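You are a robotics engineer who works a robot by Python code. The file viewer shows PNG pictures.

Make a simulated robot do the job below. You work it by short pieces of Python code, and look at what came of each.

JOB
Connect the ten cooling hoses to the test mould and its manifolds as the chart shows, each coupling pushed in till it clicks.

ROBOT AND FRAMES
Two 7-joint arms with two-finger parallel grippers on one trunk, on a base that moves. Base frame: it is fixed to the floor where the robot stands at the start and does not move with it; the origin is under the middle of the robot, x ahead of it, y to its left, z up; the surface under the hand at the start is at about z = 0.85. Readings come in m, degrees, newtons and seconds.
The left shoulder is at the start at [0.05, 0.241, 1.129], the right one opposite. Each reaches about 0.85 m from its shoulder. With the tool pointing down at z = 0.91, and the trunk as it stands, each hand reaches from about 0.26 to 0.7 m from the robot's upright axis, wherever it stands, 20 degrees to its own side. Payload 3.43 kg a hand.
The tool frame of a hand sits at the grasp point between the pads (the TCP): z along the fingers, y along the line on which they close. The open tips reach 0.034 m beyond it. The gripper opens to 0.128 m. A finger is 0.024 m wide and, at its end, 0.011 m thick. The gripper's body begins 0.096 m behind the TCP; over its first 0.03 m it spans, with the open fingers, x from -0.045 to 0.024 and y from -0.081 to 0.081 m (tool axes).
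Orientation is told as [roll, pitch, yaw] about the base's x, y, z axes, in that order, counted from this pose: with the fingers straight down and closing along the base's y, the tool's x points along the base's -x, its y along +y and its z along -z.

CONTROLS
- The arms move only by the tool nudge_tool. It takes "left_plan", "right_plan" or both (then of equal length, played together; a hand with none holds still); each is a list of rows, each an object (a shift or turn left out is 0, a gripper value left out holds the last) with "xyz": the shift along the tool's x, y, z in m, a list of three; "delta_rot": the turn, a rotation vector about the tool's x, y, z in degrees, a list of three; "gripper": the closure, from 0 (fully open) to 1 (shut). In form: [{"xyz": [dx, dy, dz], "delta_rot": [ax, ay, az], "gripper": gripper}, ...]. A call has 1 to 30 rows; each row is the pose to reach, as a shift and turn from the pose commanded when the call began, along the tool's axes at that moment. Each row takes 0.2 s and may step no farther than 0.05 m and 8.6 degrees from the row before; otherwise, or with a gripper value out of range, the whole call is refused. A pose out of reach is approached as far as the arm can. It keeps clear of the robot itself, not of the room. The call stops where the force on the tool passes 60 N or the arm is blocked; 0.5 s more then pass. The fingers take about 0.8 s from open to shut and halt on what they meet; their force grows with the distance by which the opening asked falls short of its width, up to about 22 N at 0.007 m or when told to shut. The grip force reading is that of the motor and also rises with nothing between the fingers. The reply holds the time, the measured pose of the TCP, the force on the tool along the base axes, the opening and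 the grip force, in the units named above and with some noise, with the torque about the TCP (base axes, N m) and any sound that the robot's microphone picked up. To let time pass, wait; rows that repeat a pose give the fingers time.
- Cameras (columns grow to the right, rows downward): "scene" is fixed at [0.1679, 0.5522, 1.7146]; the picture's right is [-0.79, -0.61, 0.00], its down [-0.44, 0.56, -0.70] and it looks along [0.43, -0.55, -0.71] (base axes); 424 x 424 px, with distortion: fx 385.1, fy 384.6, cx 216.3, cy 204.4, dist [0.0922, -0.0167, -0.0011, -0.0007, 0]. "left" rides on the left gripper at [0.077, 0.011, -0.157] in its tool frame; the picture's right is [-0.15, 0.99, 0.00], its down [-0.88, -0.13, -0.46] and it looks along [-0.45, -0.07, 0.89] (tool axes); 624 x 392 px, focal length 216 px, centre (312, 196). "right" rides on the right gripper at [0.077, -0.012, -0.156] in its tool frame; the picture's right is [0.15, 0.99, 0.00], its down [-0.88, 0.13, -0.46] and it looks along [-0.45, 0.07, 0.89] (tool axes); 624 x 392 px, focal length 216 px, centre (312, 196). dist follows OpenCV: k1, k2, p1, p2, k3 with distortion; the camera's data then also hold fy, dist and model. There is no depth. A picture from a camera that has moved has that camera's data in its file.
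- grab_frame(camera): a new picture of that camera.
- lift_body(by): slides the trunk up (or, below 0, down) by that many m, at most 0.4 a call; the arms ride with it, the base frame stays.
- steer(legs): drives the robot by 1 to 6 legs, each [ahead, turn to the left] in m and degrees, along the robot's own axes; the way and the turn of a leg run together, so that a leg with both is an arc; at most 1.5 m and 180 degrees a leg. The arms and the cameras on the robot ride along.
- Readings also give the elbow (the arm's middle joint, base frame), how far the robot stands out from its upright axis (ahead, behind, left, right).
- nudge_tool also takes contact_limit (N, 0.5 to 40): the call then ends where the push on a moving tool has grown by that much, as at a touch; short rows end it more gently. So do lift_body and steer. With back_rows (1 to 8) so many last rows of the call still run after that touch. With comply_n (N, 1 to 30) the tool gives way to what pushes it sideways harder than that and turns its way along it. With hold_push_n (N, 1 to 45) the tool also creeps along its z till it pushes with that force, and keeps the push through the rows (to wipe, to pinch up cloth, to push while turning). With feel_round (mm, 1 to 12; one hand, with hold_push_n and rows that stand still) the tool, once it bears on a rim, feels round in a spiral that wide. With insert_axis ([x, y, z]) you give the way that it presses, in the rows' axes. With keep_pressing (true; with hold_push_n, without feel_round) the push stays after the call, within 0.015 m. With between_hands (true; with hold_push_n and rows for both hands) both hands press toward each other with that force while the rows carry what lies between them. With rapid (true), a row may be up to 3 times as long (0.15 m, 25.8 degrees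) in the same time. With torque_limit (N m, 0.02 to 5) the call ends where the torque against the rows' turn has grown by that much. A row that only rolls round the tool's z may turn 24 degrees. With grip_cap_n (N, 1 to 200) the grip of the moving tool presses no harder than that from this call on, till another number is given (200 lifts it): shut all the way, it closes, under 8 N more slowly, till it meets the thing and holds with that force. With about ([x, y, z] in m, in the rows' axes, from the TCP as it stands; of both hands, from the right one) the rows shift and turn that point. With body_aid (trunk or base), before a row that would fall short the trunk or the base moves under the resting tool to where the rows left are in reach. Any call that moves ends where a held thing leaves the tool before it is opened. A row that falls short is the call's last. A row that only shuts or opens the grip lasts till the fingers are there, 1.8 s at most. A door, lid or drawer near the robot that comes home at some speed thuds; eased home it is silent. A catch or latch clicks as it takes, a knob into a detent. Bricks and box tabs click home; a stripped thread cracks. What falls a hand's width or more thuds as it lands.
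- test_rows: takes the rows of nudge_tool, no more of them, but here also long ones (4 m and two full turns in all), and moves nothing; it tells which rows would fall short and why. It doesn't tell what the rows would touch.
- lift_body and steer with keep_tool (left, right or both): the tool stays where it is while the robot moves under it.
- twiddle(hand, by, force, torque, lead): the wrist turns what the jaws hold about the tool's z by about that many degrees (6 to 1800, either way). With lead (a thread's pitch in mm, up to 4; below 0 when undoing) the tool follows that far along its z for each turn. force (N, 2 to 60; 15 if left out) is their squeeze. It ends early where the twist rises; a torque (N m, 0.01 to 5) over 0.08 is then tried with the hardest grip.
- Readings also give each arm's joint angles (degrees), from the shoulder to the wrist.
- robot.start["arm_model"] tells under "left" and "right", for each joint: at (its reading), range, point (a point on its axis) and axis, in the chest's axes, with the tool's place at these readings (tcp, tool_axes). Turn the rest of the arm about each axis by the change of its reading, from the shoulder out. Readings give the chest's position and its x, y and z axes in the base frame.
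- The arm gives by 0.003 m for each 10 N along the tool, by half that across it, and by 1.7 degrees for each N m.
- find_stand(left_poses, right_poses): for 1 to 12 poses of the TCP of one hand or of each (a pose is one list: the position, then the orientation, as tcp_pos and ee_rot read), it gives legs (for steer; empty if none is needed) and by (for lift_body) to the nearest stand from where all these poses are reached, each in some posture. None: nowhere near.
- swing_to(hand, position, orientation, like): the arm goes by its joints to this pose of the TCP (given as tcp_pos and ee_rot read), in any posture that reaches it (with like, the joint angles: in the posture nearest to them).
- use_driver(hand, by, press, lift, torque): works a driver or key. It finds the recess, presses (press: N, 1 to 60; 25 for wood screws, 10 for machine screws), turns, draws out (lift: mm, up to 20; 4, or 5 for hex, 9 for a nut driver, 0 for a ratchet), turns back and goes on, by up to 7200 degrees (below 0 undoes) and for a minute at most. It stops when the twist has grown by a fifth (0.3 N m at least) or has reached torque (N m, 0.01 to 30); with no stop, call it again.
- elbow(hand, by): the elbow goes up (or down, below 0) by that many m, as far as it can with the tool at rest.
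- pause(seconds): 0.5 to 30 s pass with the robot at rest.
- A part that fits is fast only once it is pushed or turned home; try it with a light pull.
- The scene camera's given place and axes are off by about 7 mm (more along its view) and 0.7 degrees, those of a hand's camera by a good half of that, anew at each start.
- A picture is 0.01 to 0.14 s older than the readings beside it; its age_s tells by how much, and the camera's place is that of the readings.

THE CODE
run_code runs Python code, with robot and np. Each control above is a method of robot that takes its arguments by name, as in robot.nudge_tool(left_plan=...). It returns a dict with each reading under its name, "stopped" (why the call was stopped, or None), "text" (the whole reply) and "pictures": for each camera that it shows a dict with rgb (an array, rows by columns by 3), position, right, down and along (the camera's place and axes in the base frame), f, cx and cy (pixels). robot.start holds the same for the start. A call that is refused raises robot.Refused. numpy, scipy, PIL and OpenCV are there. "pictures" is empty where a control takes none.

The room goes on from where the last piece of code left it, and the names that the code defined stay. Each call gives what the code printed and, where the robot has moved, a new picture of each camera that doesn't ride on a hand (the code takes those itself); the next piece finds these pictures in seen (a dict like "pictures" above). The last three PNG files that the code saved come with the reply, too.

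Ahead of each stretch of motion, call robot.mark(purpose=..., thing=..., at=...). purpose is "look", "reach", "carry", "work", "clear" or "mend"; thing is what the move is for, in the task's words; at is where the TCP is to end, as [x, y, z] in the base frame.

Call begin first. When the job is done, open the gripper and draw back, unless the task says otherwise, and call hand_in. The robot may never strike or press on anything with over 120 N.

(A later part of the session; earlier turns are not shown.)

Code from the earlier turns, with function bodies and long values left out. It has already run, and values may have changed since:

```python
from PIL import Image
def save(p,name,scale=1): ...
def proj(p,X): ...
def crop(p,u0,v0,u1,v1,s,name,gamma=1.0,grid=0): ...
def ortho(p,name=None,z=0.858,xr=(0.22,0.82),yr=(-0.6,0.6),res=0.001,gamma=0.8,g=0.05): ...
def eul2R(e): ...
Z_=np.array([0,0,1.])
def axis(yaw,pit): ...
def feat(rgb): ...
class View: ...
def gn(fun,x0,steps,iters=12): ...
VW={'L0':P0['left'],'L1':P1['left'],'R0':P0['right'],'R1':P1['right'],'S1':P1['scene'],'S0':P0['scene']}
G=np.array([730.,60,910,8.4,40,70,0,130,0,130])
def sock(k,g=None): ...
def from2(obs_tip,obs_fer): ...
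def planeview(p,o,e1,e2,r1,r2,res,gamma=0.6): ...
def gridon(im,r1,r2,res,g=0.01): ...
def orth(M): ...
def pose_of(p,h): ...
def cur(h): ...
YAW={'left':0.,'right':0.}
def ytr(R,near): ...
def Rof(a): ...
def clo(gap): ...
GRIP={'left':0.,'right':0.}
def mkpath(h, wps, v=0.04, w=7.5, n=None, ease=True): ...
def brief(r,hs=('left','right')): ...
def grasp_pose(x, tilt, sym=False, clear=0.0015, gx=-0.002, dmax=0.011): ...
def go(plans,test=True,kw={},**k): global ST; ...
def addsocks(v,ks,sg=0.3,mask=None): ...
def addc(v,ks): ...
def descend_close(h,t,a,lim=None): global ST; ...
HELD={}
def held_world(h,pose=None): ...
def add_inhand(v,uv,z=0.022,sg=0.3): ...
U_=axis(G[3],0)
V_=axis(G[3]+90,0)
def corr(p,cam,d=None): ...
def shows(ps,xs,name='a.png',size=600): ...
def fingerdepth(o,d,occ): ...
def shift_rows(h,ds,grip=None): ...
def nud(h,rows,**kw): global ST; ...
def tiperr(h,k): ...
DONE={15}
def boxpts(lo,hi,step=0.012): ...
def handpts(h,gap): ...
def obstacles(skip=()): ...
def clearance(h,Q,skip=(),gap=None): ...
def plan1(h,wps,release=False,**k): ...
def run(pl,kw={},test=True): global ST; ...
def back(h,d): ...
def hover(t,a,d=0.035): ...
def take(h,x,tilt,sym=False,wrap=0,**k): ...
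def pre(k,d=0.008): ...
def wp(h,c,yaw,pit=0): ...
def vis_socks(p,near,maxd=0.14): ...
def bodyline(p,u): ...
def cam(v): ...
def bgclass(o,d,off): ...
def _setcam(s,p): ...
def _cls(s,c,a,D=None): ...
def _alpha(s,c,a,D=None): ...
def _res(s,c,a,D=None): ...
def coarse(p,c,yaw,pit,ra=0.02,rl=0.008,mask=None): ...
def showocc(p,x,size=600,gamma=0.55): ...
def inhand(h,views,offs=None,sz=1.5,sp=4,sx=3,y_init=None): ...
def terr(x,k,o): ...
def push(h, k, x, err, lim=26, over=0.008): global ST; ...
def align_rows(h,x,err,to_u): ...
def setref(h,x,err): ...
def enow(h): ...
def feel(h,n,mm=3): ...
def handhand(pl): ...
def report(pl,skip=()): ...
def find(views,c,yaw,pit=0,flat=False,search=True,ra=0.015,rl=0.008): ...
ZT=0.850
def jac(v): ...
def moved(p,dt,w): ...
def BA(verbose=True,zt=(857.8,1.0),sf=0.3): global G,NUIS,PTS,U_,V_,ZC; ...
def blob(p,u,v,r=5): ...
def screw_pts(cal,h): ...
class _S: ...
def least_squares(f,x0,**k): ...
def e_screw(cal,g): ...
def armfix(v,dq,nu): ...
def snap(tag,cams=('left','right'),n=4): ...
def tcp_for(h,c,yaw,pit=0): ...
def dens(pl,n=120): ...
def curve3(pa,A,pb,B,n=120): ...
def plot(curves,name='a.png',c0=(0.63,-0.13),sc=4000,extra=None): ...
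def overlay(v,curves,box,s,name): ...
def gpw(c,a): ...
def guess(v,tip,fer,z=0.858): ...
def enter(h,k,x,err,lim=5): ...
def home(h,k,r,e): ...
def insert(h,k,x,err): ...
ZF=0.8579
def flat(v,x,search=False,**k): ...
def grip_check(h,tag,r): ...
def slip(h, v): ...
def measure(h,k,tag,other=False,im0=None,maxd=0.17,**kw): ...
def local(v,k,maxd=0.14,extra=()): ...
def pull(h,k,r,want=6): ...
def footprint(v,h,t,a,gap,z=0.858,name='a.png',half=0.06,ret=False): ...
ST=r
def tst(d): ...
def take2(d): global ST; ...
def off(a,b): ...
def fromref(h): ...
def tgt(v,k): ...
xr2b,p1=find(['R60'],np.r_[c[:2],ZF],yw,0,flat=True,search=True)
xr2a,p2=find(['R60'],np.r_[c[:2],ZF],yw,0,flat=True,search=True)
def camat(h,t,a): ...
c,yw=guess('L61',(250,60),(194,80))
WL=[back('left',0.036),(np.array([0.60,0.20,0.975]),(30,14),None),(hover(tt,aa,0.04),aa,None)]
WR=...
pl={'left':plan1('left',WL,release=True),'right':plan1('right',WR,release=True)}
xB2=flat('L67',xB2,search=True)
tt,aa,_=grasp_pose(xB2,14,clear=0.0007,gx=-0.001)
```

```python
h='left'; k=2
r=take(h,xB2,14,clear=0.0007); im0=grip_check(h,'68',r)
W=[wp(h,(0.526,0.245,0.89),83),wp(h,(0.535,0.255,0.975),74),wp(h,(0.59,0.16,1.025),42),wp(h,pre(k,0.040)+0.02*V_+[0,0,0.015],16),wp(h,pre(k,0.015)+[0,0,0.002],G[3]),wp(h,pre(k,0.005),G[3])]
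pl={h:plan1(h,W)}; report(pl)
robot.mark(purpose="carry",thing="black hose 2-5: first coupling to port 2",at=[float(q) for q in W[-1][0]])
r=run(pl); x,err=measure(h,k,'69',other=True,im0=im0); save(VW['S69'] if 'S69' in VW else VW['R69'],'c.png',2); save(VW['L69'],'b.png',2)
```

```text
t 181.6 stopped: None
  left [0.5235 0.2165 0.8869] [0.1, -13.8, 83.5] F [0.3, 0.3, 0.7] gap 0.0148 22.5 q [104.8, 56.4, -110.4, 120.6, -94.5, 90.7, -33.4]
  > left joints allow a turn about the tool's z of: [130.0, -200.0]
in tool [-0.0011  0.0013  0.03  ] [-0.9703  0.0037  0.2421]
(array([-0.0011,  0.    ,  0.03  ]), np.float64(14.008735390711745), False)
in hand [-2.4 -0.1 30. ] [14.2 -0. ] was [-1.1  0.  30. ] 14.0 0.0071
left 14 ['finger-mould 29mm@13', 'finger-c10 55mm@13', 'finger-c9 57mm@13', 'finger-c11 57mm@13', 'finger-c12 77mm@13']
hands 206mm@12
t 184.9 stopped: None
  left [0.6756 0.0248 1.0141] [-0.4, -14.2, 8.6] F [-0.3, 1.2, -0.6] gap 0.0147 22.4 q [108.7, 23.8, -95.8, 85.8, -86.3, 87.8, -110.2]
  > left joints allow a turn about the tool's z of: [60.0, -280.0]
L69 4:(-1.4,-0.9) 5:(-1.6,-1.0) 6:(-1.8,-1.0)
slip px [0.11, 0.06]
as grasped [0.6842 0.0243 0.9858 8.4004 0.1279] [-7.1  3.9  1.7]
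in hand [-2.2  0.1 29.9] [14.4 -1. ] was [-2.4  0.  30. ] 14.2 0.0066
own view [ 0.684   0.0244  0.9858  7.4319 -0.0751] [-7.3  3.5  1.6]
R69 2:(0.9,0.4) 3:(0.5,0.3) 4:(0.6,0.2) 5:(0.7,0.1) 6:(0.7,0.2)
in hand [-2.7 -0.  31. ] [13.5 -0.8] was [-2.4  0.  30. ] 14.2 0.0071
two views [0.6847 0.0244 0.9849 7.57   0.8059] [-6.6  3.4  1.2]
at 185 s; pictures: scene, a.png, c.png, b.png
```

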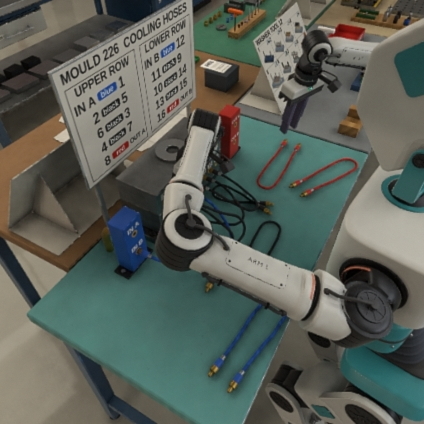

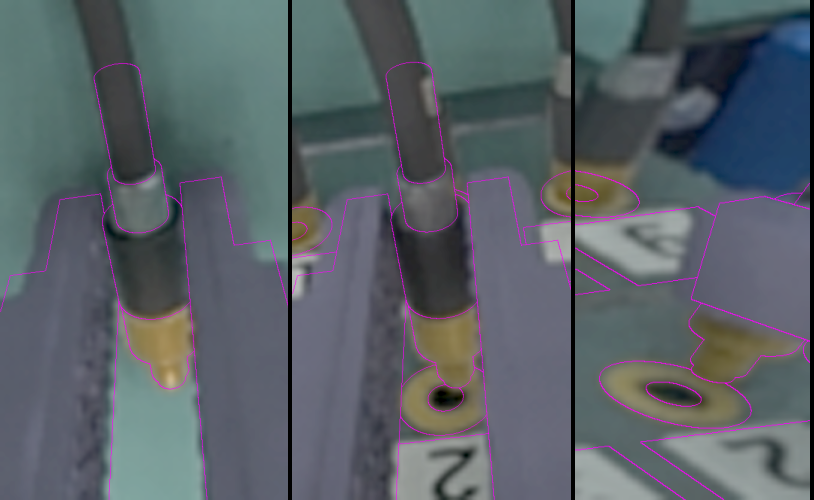

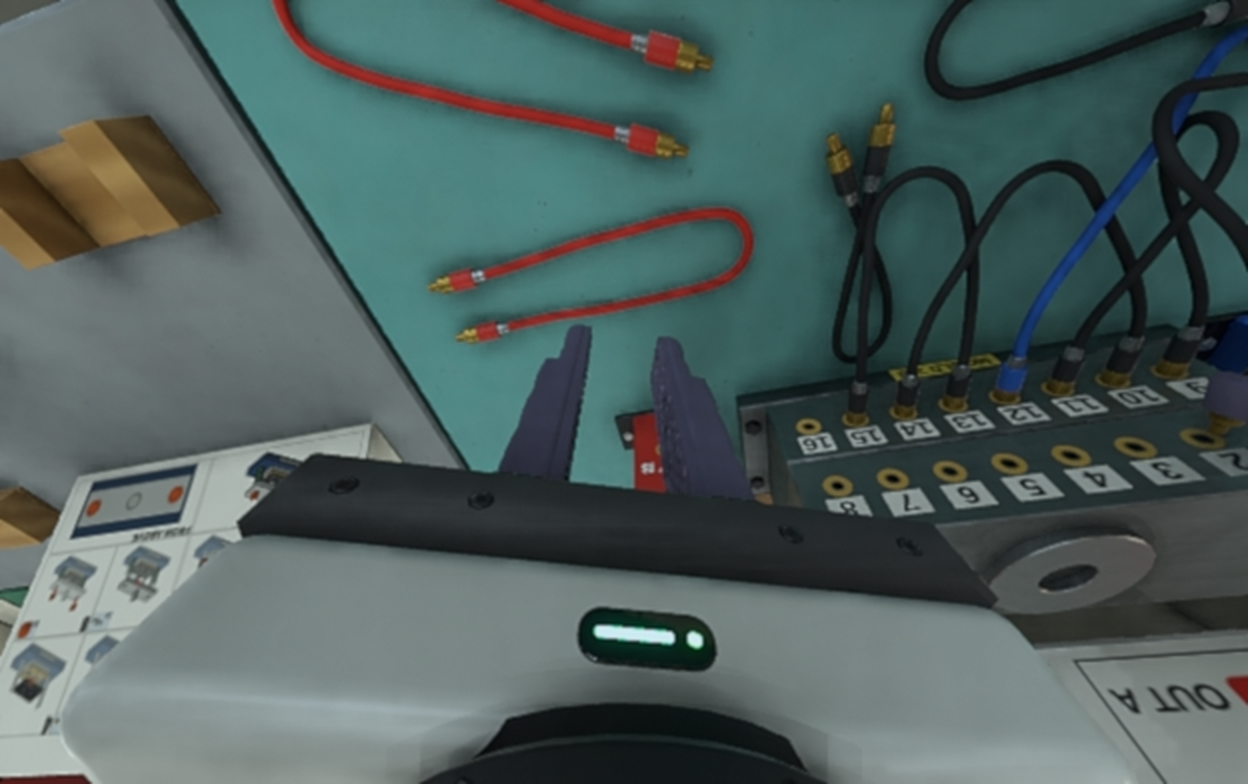

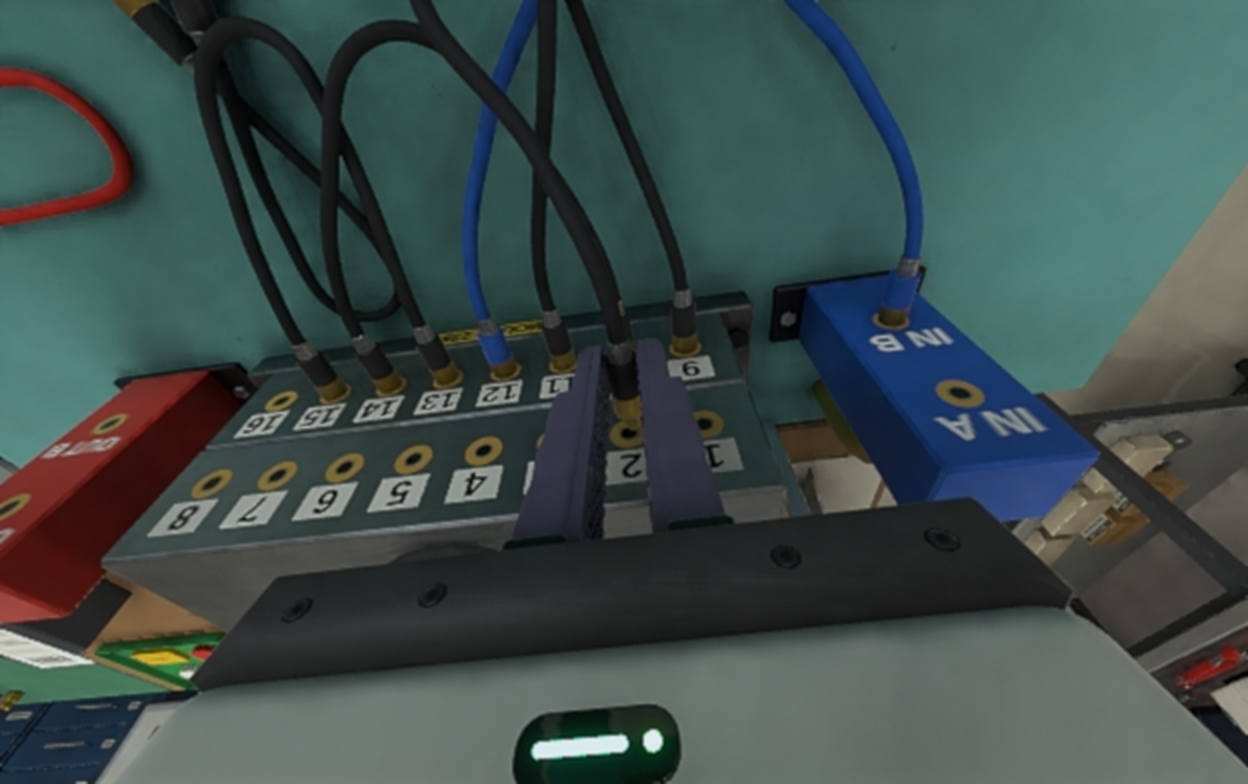

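```python
x=np.r_[x[:3],7.8,0.4]; err=np.array([-6.8,3.5,1.3])
ok=insert('left',2,x,err); print(ok,DONE)
snap('70',('left','right','scene')); crop(VW['S70'],140,200,300,360,5,'a.png',0.7)
```

```text
t 185.6 stopped: None
  left [0.68   0.021  1.0133] [-0.4, -14.0, 9.1] F [0.3, -0.1, -0.7] gap 0.0147 22.3 q [108.4, 22.8, -95.9, 84.0, -86.3, 87.8, -110.4]
  > left joints allow a turn about the tool's z of: [60.0, -280.0]
aligned [-2.6  0.1 -1.   0.   0.1]
t 187.1 stopped: stopped in row 3 (left hand): the force on the tool changed by as much as was asked; the commanded pose now lies on the row's line, as far along as the tool got
  left [0.6872 0.0216 1.0137] [-0.5, -13.4, 9.0] F [-0.7, 0.5, -0.6] gap 0.0148 21.9 q [108.1, 21.9, -95.8, 81.4, -85.9, 88.2, -112.2]
  > left joints allow a turn about the tool's z of: [60.0, -280.0]
  > stopped in row 3 (left hand): the force on the tool changed by as much as was asked; the commanded pose now lies on the row's line, as far along as the tool got
entered [ 4.8  0.2  1.1 -0.  -0.5]
t 188.2 stopped: None
  left [0.6941 0.0237 1.0142] [0.3, -12.4, 9.0] F [-14.5, 0.6, -0.9] gap 0.0148 22.2 q [107.6, 20.2, -95.8, 77.1, -85.4, 89.1, -114.8]
  > left joints allow a turn about the tool's z of: [50.0, -290.0]
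  > heard: snap
pressed [12.4  0.  -1.   0.1 -1.3]
t 188.8 stopped: None
  left [0.6956 0.0227 1.0128] [-0.2, -14.1, 9.2] F [7.5, 1.4, -4.1] gap 0.0148 21.9 q [108.0, 21.4, -95.9, 80.3, -86.7, 88.1, -112.6]
  > left joints allow a turn about the tool's z of: [60.0, -280.0]
pull 7.6 N moved -1.6 mm HOLDS
[11.6  1.3 -0.7  0.2  0.3]
True {2, 'INB', 9, 10, 11, 12, 13, 14, 15}
at 189 s; pictures: scene, a.png
```

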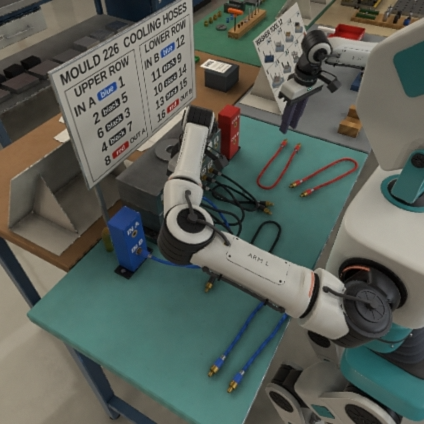

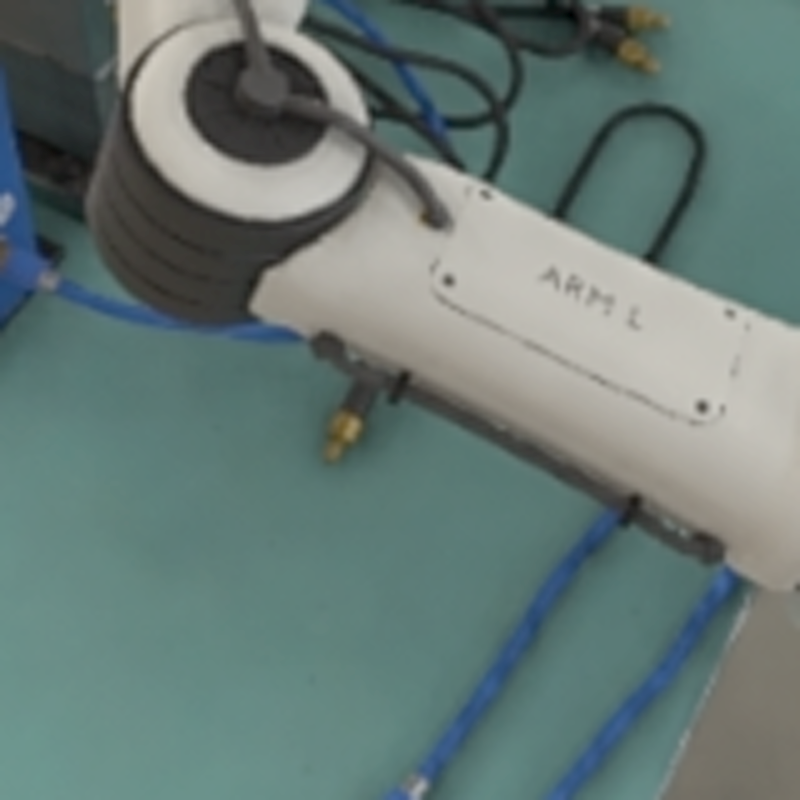

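```python
c,yw=guess('S70',(140+334/5,200+462/5),(140+372/5,200+378/5)); print(c,yw)
ortho(cam('S70'),'a.png',z=0.857,xr=(0.40,0.70),yr=(-0.05,0.25),res=0.0004,gamma=0.6,g=0.02)
```

```text
[0.5148 0.1205 0.858 ] 106.9994486603046
at 189 s; pictures: a.png
```

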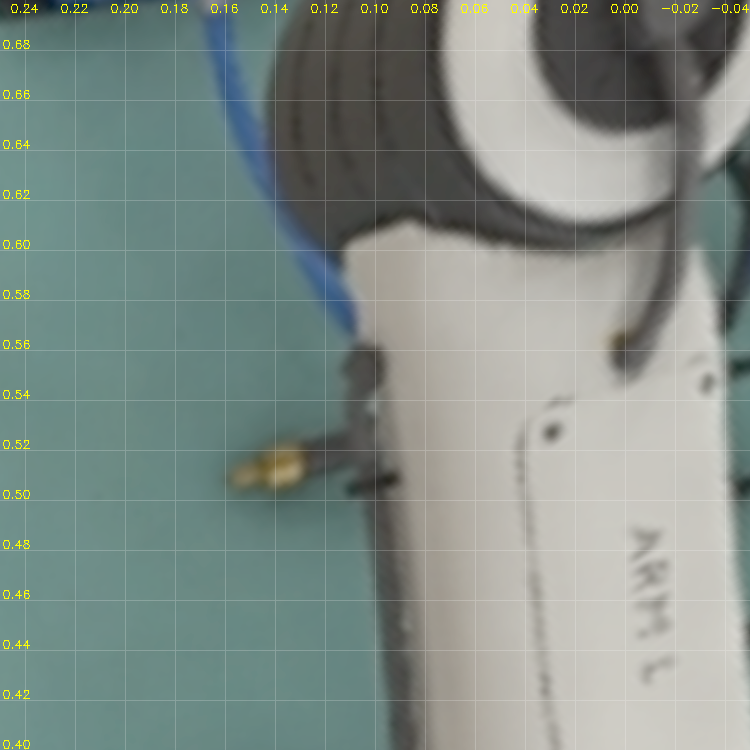

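```python
h='left'
W=[back(h,0.036),(np.array([0.62,0.075,1.04]),(30,10),None),(np.array([0.545,0.125,0.99]),(80,3),None),(np.array([0.517,0.120,0.945]),(103,0),None)]
pl={h:plan1(h,W,release=True)}; report(pl,skip=(2,))
robot.mark(purpose="reach",thing="second coupling of the black hose 2-5",at=[0.517,0.12,0.89])
r=run(pl); snap('71',('left','right','scene')); save(VW['L71'],'b.png',2); crop(VW['S71'],140,200,300,360,5,'a.png',0.7); save(VW['R71'],'c.png',2)
```

```text
left 16 ['finger-mould 16mm@0', 'finger-c11 77mm@0', 'finger-c10 77mm@0', 'finger-c9 77mm@0', 'finger-c12 89mm@0']
hands 214mm@0
t 193.5 stopped: None
  left [0.5162 0.1198 0.9481] [0.3, 0.4, 102.8] F [0.1, -0.2, -0.2] gap 0.0305 0.0 q [109.9, 50.5, -102.6, 119.5, -77.3, 86.1, -10.2]
  > left joints allow a turn about the tool's z of: [160.0, -190.0]
at 194 s; pictures: scene, b.png, a.png, c.png
```

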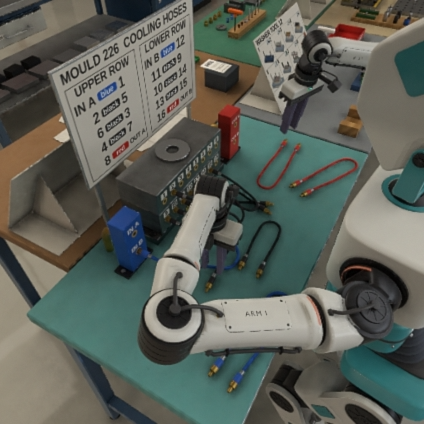

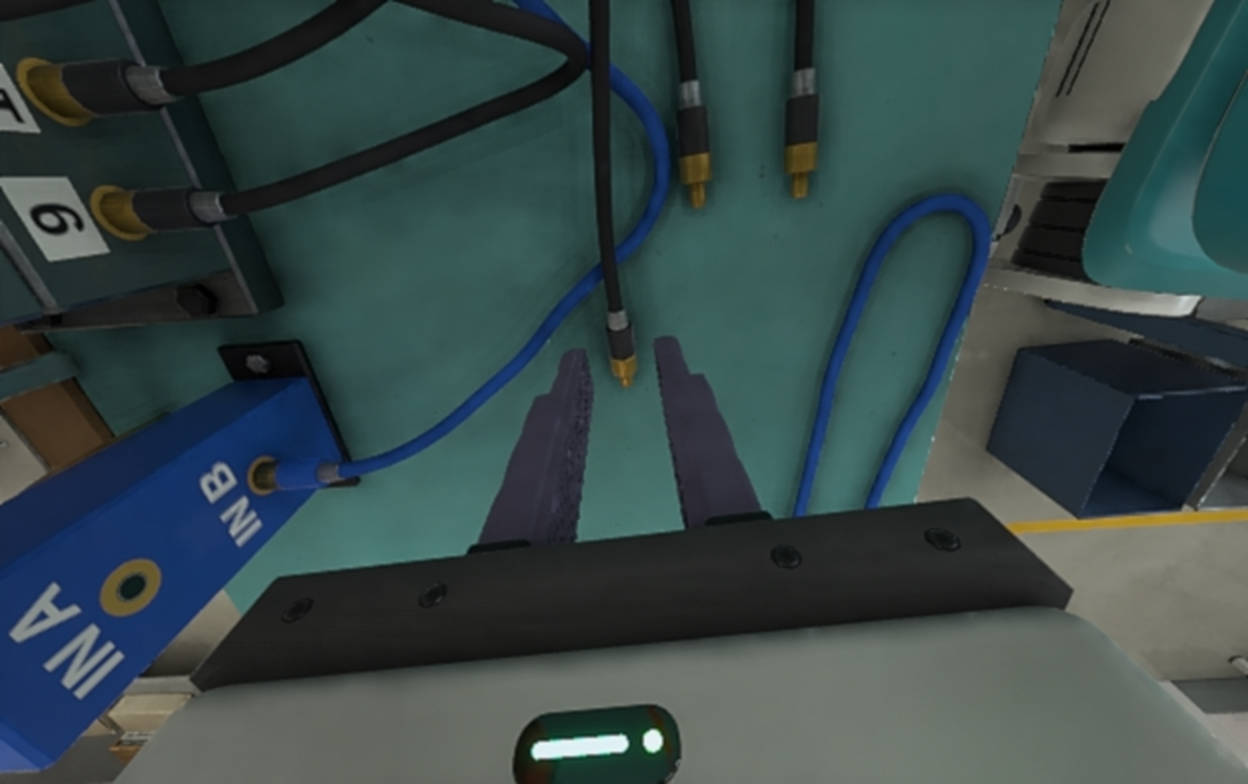

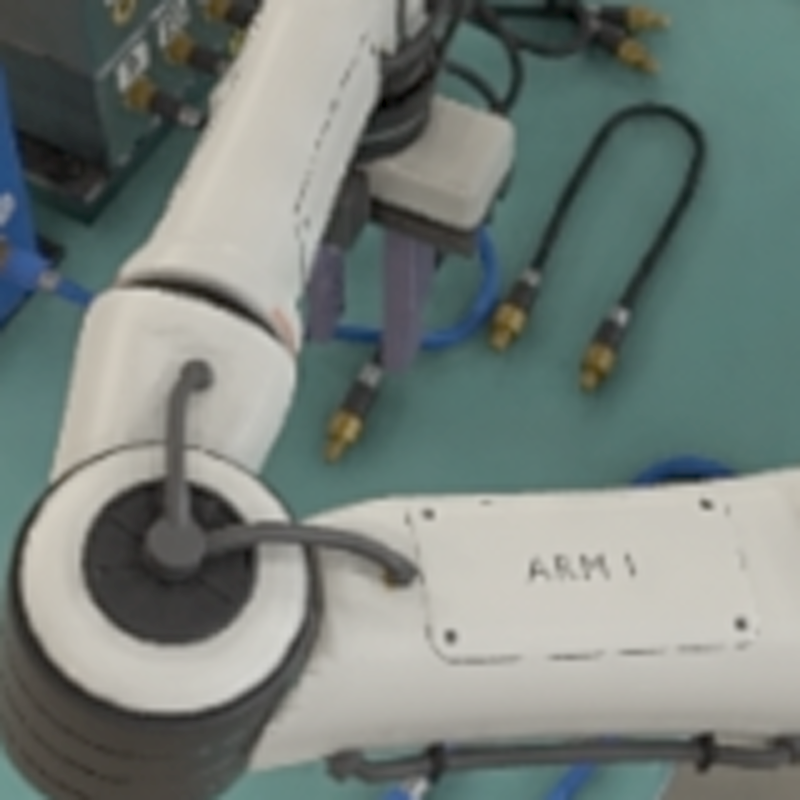

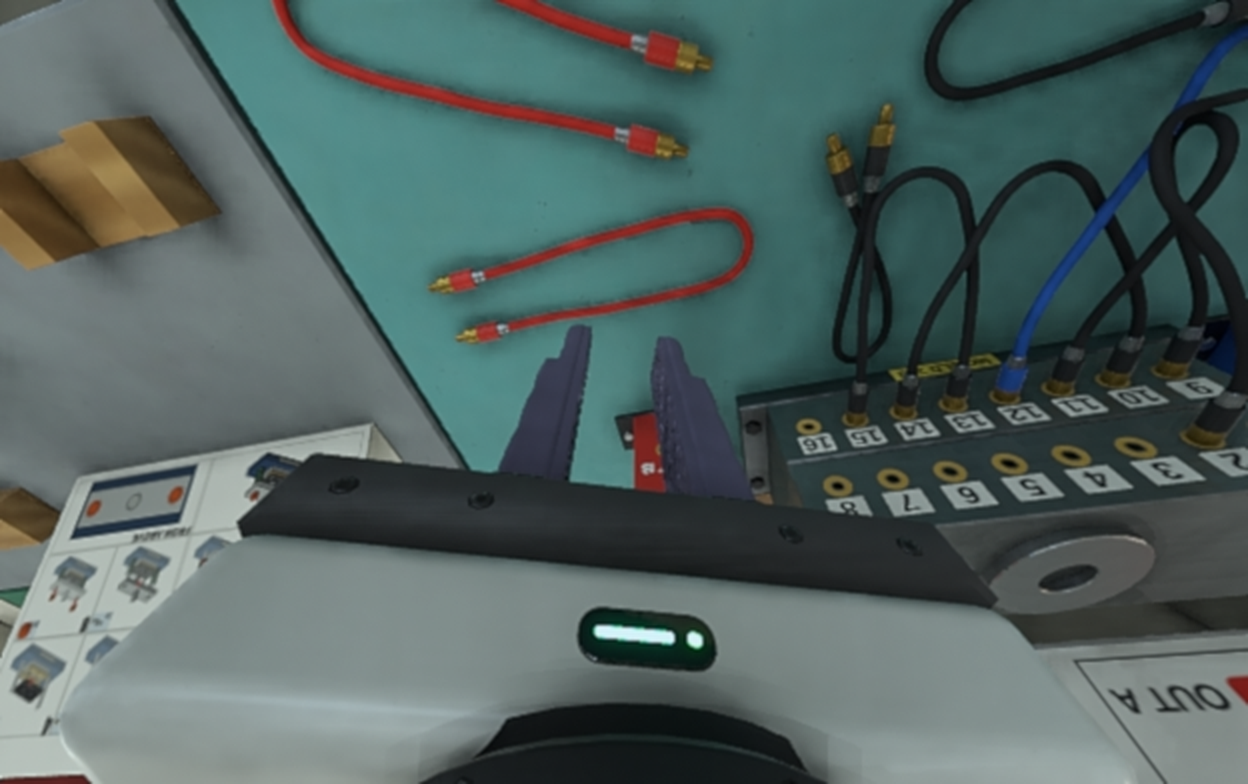

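```python
def zrest(p):
    s=np.sin(np.radians(-p)); c=np.cos(np.radians(p)); return ZT+max(0.0079*c+0.0225*s,0.003*c+0.0335*s,0.0079*c-0.00975*s)
def propped(views,x):
    ps=[cam(v) for v in views]; best=None
    for p0 in (-4,-12,-22):
        y=np.array([x[0],x[1],x[3],p0],float); W=lambda y:(np.array([y[0],y[1],zrest(y[3])]),axis(y[2],y[3]))
        # start on the ray through the first guess
        d=np.array(x[:3])-ps[0]['position']; y[:2]=(ps[0]['position']+d*(zrest(p0)-ps[0]['position'][2])/d[2])[:2]
        for rnd in range(2):
            vs=[View(p,*W(y),ss=4,pad=5 if rnd==0 else 3) for p in ps]
            y,e=gn(lambda y:np.concatenate([v.res(*W(y)) for v in vs]),y,np.array([4e-4,4e-4,1.,1.2]))
        print(y.round(4),round(e,5))
        if best is None or e<best[0]: best=(e,y)
    y=best[1]; return np.array([y[0],y[1],zrest(y[3]),y[2],y[3]]),ps
c,yw=guess('L71',(313.5,193),(308.5,160)); x0,_=find(['L71'],np.r_[c[:2],ZF],yw,0,flat=True,search=True)
xB1,ps=propped(['L71'],x0); print(xB1)
x3,ps2=find(['L71','S71'],xB1[:3],xB1[3],xB1[4],flat=False,search=False)
tilt=14+xB1[4]; tt,aa,gz=grasp_pose(xB1,tilt,clear=0.0007,gx=-0.001,dmax=0.008); print(tt,aa,gz)
Image.fromarray(np.hstack([showocc(ps[0],xB1,400),showocc(cam('S71'),xB1,400)])).save('b.png'); footprint('L71','left',tt,aa,0.028,z=0.868)
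```

```text
found [  0.517    0.1247   0.8579 102.274    0.    ] 0.0051
[  0.5169   0.1237 101.5606 -13.4726] 0.00439
[  0.5169   0.1235 101.6083 -13.8493] 0.0044
[  0.5169   0.1235 101.5258 -13.8626] 0.00441
[  0.5169   0.1237   0.8629 101.5606 -13.4726]
found [  0.5169   0.1237   0.8625 101.55   -13.3905] 0.0041
[0.5172 0.1225 0.8889] (np.float64(101.56063166471216), np.float64(0.527380840779891)) 0.026000000000000002
at 194 s; pictures: b.png, a.png
```

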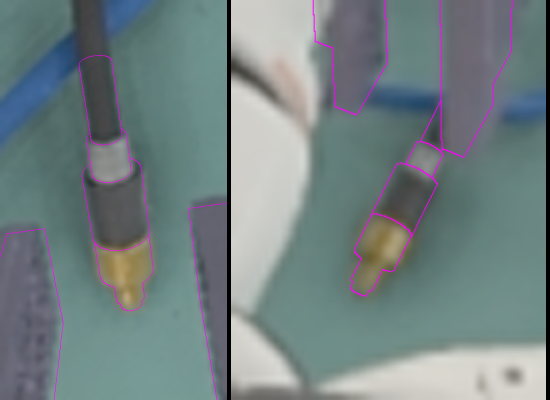

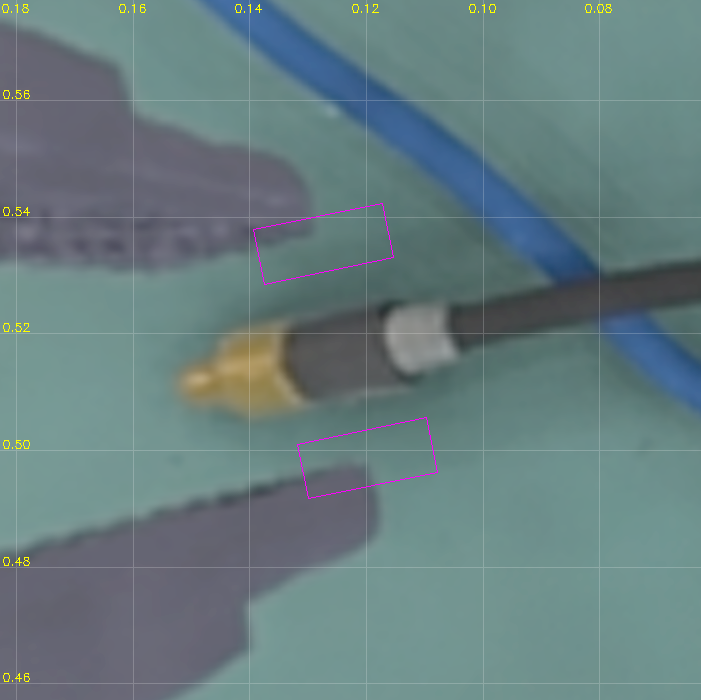

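```python
def take(h,x,tilt,gap=None,yaw=None,gx=-0.001,**k):
    global ST
    xx=np.array(x,float)
    if yaw is not None: xx[3]=yaw
    t,a,gz=grasp_pose(xx,tilt,False,gx=gx,**k); g=None if gap is None else clo(gap)
    rows,Q=mkpath(h,[(t,a,g)],v=0.025)
    if g is not None:
        for q in rows: q['gripper']=g
    last=dict(rows[-1]); last['gripper']=1.0
    tr=robot.test_rows(**{h+'_plan':rows})['text']; assert 'every row is in reach' in tr, tr
    r=robot.nudge_tool(**{h+'_plan':rows+[last]}); ST=r; GRIP[h]=1.0; YAW[h]=ytr(eul2R(r[h+'_ee_rot']),a[0])[0]; brief(r,[h])
    tc,Rc=cur(h); g=Rc.T@(xx[:3]-tc); al=Rc.T@axis(*xx[3:]); print('in tool',g,al); g[1]=0
    HELD[h]=(g,np.degrees(np.arctan2(al[2],abs(al[0]))),False); return r
h='left'; k=5
r=take(h,xB1,0.5,gap=0.026,clear=0.0007,dmax=0.007); im0=grip_check(h,'72',r)
W=[wp(h,(0.517,0.125,0.90),100,-10),wp(h,(0.545,0.115,1.01),82,-3),wp(h,(0.615,0.01,1.045),45),wp(h,pre(k,0.042)+0.012*V_+[0,0,0.03],16),wp(h,pre(k,0.015)+[0,0,0.003],G[3]),wp(h,pre(k,0.005)-0.002*V_,G[3])]
pl={h:plan1(h,W)}; report(pl)
robot.mark(purpose="carry",thing="black hose 2-5: second coupling to port 5",at=[float(q) for q in W[-1][0]])
r=run(pl); x,err=measure(h,k,'73',other=True,im0=im0); save(VW['R73'],'c.png',2); save(VW['L73'],'b.png',2)
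```

```text
t 195.4 stopped: None
  left [0.5156 0.1226 0.89  ] [0.0, -0.3, 101.8] F [0.2, 0.2, -0.7] gap 0.0149 21.6 q [104.8, 50.1, -107.9, 120.5, -85.0, 80.0, -9.9]
  > left joints allow a turn about the tool's z of: [160.0, -180.0]
in tool [-0.0015 -0.0016  0.0281] [-0.9708 -0.0047  0.2397]
in hand [-1.6 -0.4 28.1] [13.7  0.1] was [-1.5  0.  28.1] 13.9 0.0071
left 16 ['finger-mould 28mm@15', 'finger-c13 53mm@15', 'finger-c14 55mm@15', 'finger-c12 56mm@15', 'finger-c2 64mm@9']
hands 92mm@13
t 199.1 stopped: None
  left [ 0.6955 -0.0988  1.0094] [0.0, -13.4, 8.0] F [0.2, 1.0, 0.6] gap 0.0149 21.9 q [105.8, 0.1, -94.1, 61.2, -86.7, 89.2, -111.4]
  > left joints allow a turn about the tool's z of: [60.0, -280.0]
L73 1:(1.2,-1.3) 3:(0.5,-1.2) 4:(-0.0,-1.2) 7:(-1.2,-1.0) 8:(-1.6,-1.0) 16:(-1.9,-1.8)
slip px [0.2, -0.03]
as grasped [ 0.7027 -0.0992  0.9836  8.0417 -0.2094] [-6.8 -2.2 -0.4]
in hand [-1.4  0.  28.1] [14.  -0.2] was [-1.6  0.  28.1] 13.7 0.0064
own view [ 0.7026 -0.0992  0.9833  7.7972 -0.4795] [-7.  -2.4 -0.9]
R73 6:(0.3,0.7) 7:(0.3,0.6) 8:(0.1,0.5) 16:(-0.0,0.2)
in hand [-1.  -0.  27.7] [13.9 -0. ] was [-1.6  0.  28.1] 13.7 0.0062
two views [ 0.7021 -0.0993  0.9836  8.0117 -0.4403] [-7.4 -2.3 -0.6]
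at 200 s; pictures: scene, a.png, c.png, b.png
```

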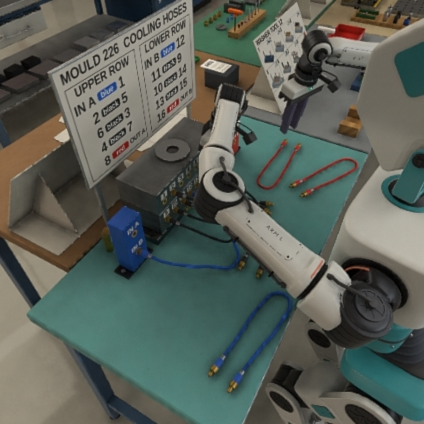

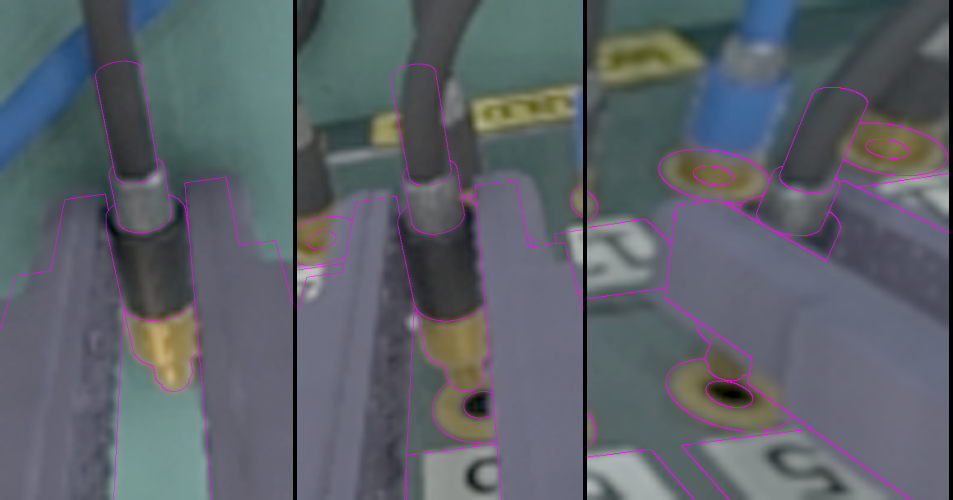

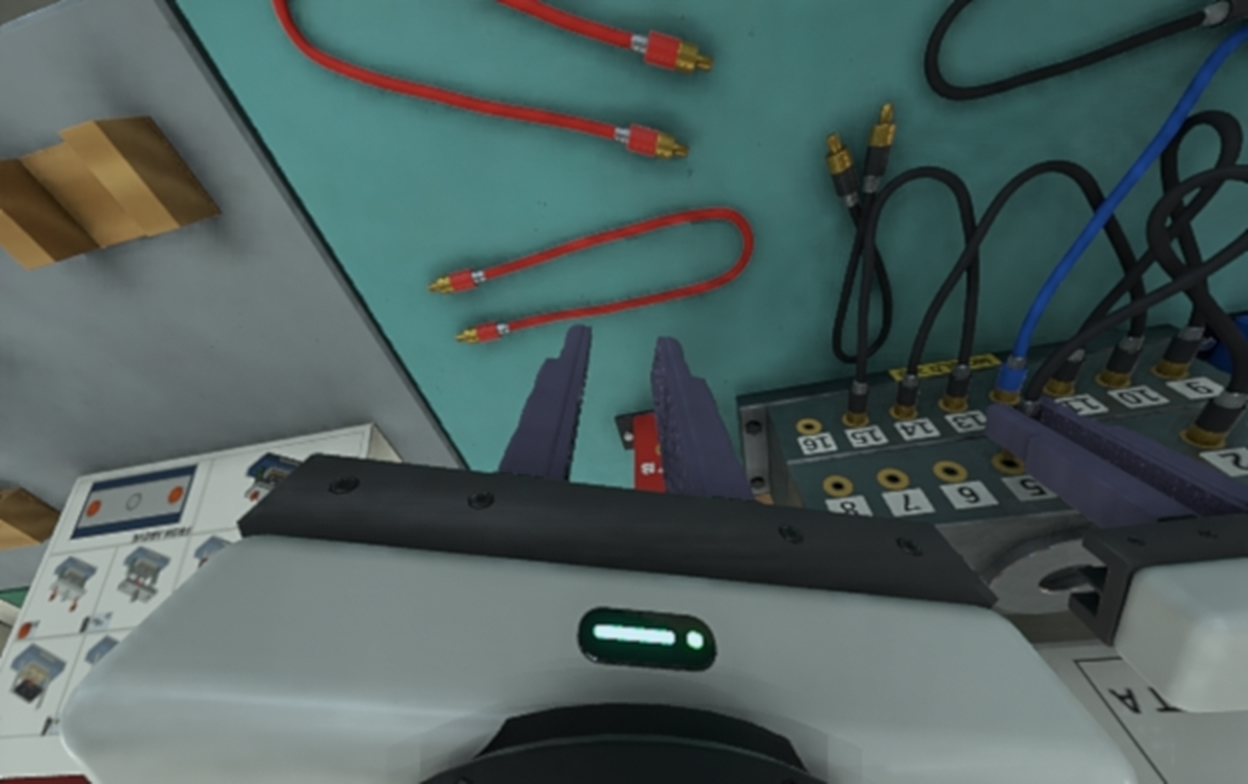

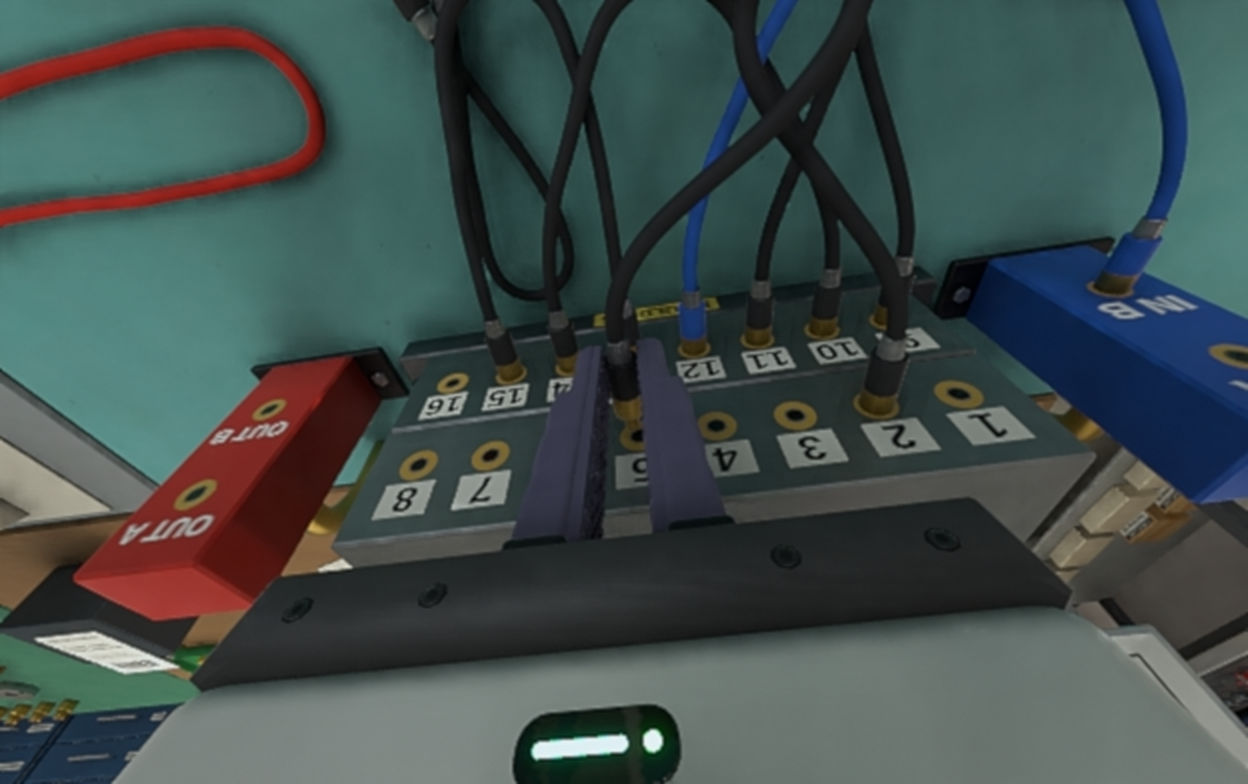

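```python
ok=insert('left',5,x,np.array([-7.2,-2.3,-0.7])); print(ok,DONE)
snap('74',('left','right','scene')); save(VW['R74'],'a.png',2)
```

```text
t 200.5 stopped: None
  left [ 0.7007 -0.0977  1.0103] [0.3, -13.8, 8.4] F [0.2, 0.3, -0.8] gap 0.0149 22.0 q [105.8, -0.1, -94.4, 60.3, -87.0, 89.2, -111.6]
  > left joints allow a turn about the tool's z of: [60.0, -280.0]
aligned [-1.8  0.3 -2.4 -0.2 -0.2]
t 201.8 stopped: stopped in row 3 (left hand): the force on the tool changed by as much as was asked; the commanded pose now lies on the row's line, as far along as the tool got
  left [ 0.7023 -0.0982  1.0147] [0.2, -13.9, 8.4] F [-0.8, 0.9, -0.2] gap 0.0149 21.7 q [106.0, -0.5, -94.2, 59.3, -86.9, 89.4, -112.3]
  > left joints allow a turn about the tool's z of: [60.0, -280.0]
  > stopped in row 3 (left hand): the force on the tool changed by as much as was asked; the commanded pose now lies on the row's line, as far along as the tool got
entered [-0.   0.1  2.8 -0.2 -0. ]
NOT IN
False {2, 'INB', 9, 10, 11, 12, 13, 14, 15}
at 202 s; pictures: scene, a.png
```

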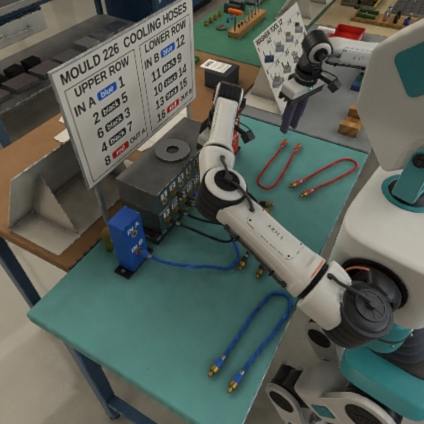

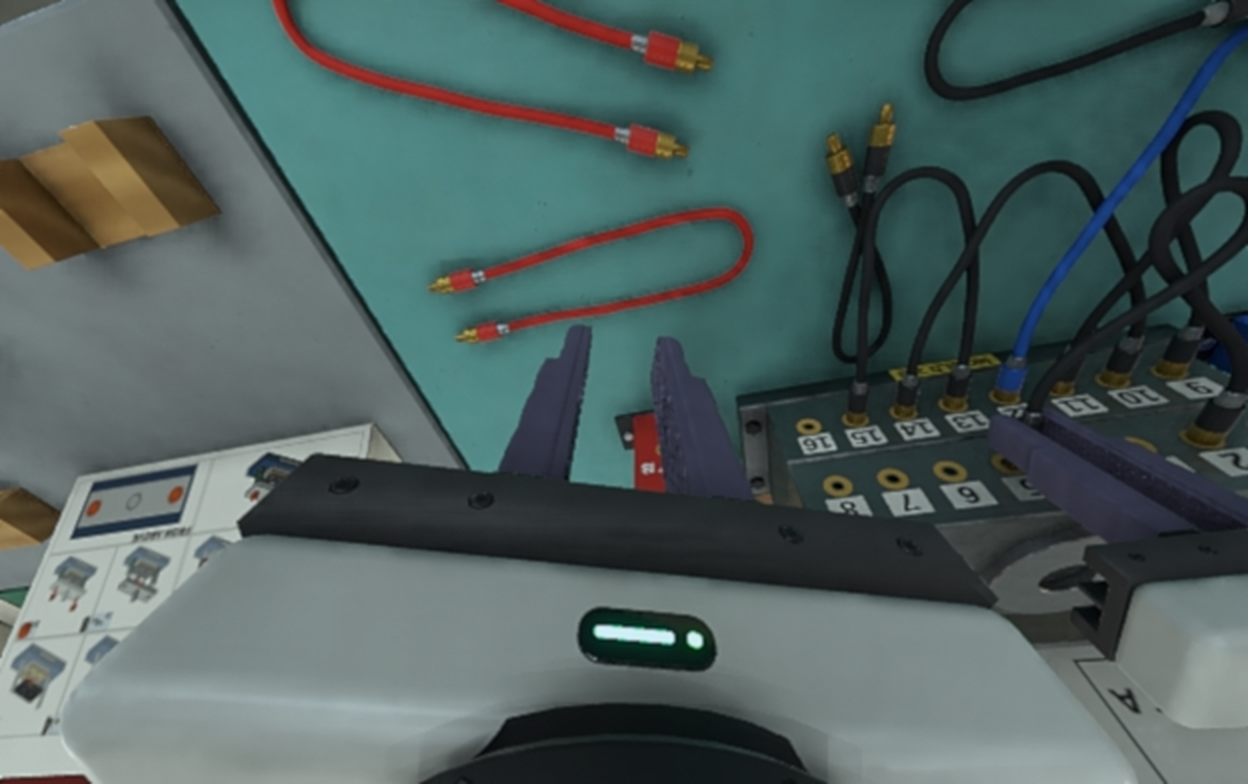

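```python
E=np.array([enow('left') for i in range(10)]); print(E)
x,err=measure('left',5,'75',other=True)
```

```text
[[-0.   0.1  2.8 -0.2 -0. ]
 [-0.   0.1  2.8 -0.2 -0. ]
 [-0.   0.1  2.8 -0.2 -0. ]
 [-0.   0.1  2.8 -0.2 -0. ]
 [-0.   0.1  2.8 -0.2 -0. ]
 [-0.   0.1  2.8 -0.2 -0. ]
 [-0.   0.1  2.8 -0.2 -0. ]
 [-0.   0.1  2.8 -0.2 -0. ]
 [-0.   0.1  2.8 -0.2 -0. ]
 [-0.   0.1  2.8 -0.2 -0. ]]
L75 1:(1.8,-1.5) 3:(1.1,-1.4) 7:(-0.5,-1.1) 8:(-0.9,-1.0) 16:(-1.2,-1.8)
slip px [0.29, 0.04]
as grasped [ 0.7095 -0.096   0.9869  8.443   0.2267] [ 0.4 -0.5  3.2]
in hand [-1.3 -0.7 28.1] [13.8 -0.4] was [-1.6  0.  28.1] 13.7 0.0065
own view [ 0.7093 -0.0967  0.9868  8.0322  0.1307] [ 0.1 -1.4  3.1]
R75 6:(0.4,0.7) 7:(0.3,0.7) 8:(0.1,0.6) 16:(-0.1,0.2)
in hand [-0.7 -0.5 27.4] [14.8  0. ] was [-1.6  0.  28.1] 13.7 0.0062
two views [ 0.7086 -0.0967  0.9873  8.4485 -0.9138] [-0.6 -1.   3. ]
at 202 s; pictures: a.png
```

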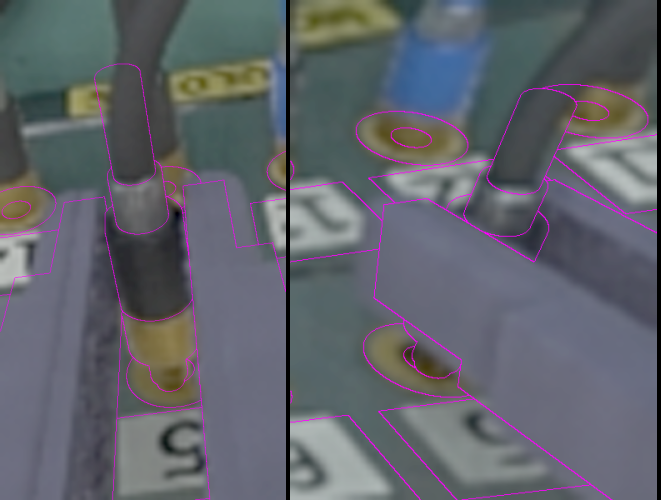

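```python
def enter(h,k,x,err,lim=5):
    setref(h,x,err); t=cur(h)[0]
    robot.mark(purpose="work",thing="push the coupling into port %s till it clicks"%k,at=[float(q) for q in t+(12-err[0])*1e-3*U_])
    e=enow(h); wgt=1.0
    if max(abs(e[1]),abs(e[2]))>0.9 or max(abs(e[3]),abs(e[4]))>1.5:
        nud(h,align_rows(h,x,err,-2.2)); e=enow(h); print('aligned',e); wgt=0.25; e[0]=0.5*(e[0]-2.2)
    cor=-wgt*(e[1]*V_+e[2]*Z_)*1e-3; d=(5.5-e[0])*1e-3
    r=nud(h,shift_rows(h,[cor+d*0.2*U_,cor+d*0.6*U_,cor+d*U_]),contact_limit=lim); e=enow(h); print('entered',e)
    return r,e
ok=insert('left',5,np.r_[x[:3],8.3,-0.4],np.array([-0.2,-1.0,3.0])); print(ok,DONE)
```

```text
t 202.4 stopped: None
  left [ 0.7015 -0.097   1.0098] [0.0, -14.4, 8.7] F [-0.1, -0.5, 0.0] gap 0.0149 22.3 q [105.9, 0.3, -94.6, 61.3, -87.4, 88.8, -110.7]
  > left joints allow a turn about the tool's z of: [60.0, -280.0]
aligned [-1.4  1.6 -1.3  0.4  0.1]
t 203.3 stopped: None
  left [ 0.7047 -0.0963  1.0103] [0.4, -14.1, 8.8] F [-4.0, 0.4, 0.6] gap 0.015 21.9 q [105.7, -0.7, -94.6, 58.7, -87.3, 89.1, -112.4]
  > left joints allow a turn about the tool's z of: [60.0, -280.0]
entered [ 4.5  0.2  0.3  0.3 -0.1]
t 204.4 stopped: None
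  left [ 0.7154 -0.0963  1.0106] [0.5, -13.0, 8.6] F [-20.6, 2.3, 0.3] gap 0.015 22.4 q [105.1, -2.7, -94.5, 52.8, -86.7, 89.8, -116.4]
  > left joints allow a turn about the tool's z of: [50.0, -290.0]
  > heard: snap
pressed [12.  -0.3 -0.8  0.1 -1.3]
t 205.2 stopped: None
  left [ 0.713  -0.095   1.0103] [0.0, -14.8, 8.8] F [8.7, 0.2, -1.6] gap 0.015 21.8 q [105.6, -0.7, -94.7, 58.0, -88.0, 88.4, -113.0]
  > left joints allow a turn about the tool's z of: [60.0, -280.0]
pull 8.6 N moved -2.0 mm HOLDS
[10.9  0.9 -0.4  0.3  0.6]
True {2, 5, 'INB', 9, 10, 11, 12, 13, 14, 15}
at 205 s; pictures: scene
```

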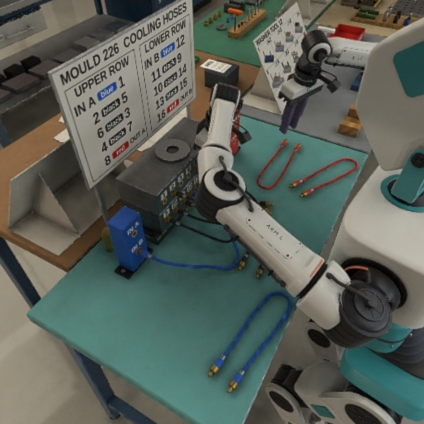

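```python
c,yw=guess('L71',(349,103),(345,47)); xC2,_=find(['L71'],np.r_[c[:2],ZF],yw,0,flat=True,search=True)
c,yw=guess('L71',(400,98),(401,41)); xC1,_=find(['L71'],np.r_[c[:2],ZF],yw,0,flat=True,search=True)
tt,aa,_=grasp_pose(xC2,14,clear=0.0007,gx=-0.001)
ims=[footprint(v,'left',tt,aa,0.022,z=0.866,ret=True)[:700,:700] for v in ('L71','S71')]; Image.fromarray(np.hstack(ims)).save('a.png')
```

```text
found [  0.4891   0.0157   0.8579 103.5897   0.    ] 0.0058
found [  0.4368   0.0069   0.8579 102.5676   0.    ] 0.0042
at 205 s; pictures: a.png
```

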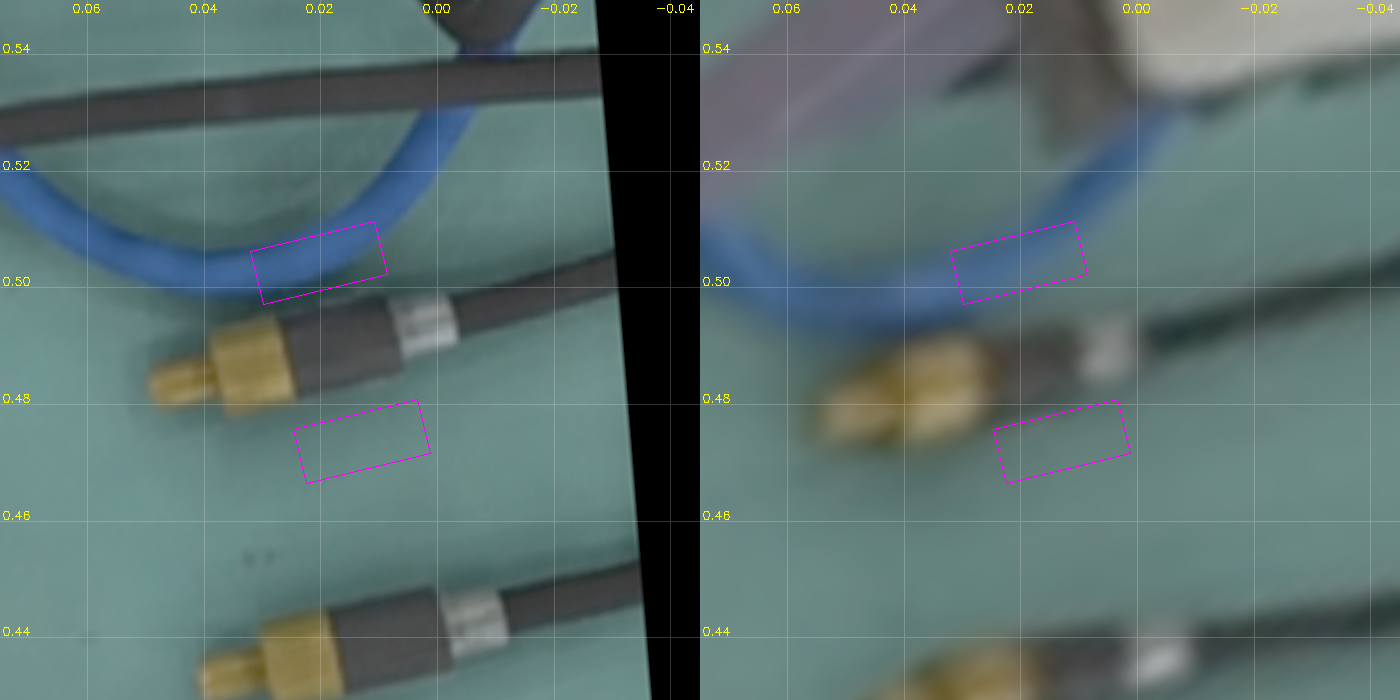

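```python
h='left'
for tl_ in (14,10,6):
    a=(G[3],tl_); t=pre(6,-0.02)-Rof([*a,0])@np.array([-0.001,0,0.0295])
    print(tl_,robot.test_rows(left_plan=plan1(h,[(t,a,None)])[0])['text'][:200])
al=axis(xC2[3],0); xs=xC2.copy(); xs[:3]-=0.028*al
t1,a1,_=grasp_pose(xs,5,clear=0.001,gx=-0.001); print(t1,a1)
W=[back(h,0.036),(np.array([0.62,-0.075,1.05]),(25,10),None),(np.array([0.52,-0.025,1.01]),(80,6),None),(hover(t1,a1,0.045),a1,clo(0.024))]
pl={h:plan1(h,W,release=True)}; report(pl,skip=(5,)); print(robot.test_rows(left_plan=pl[h][0])['text'][:200])
```

```text
14 every row is in reach
10 every row is in reach
6 left hand would fall short: row 3 (row 3: the arm is stretched; short by 0.009 m and 2.0 degrees; no clear posture reaches the last pose from here; it does with the base 0.1 m ahead and 0.0 to the lef
[ 0.4964 -0.0149  0.8857] (np.float64(103.58970074467136), 5)
left 16 ['finger-mould 15mm@0', 'finger-c2 74mm@2', 'finger-c12 75mm@0', 'finger-c13 75mm@0', 'finger-c14 75mm@0']
hands 100mm@2
every row is in reach
at 205 s; pictures: scene
```

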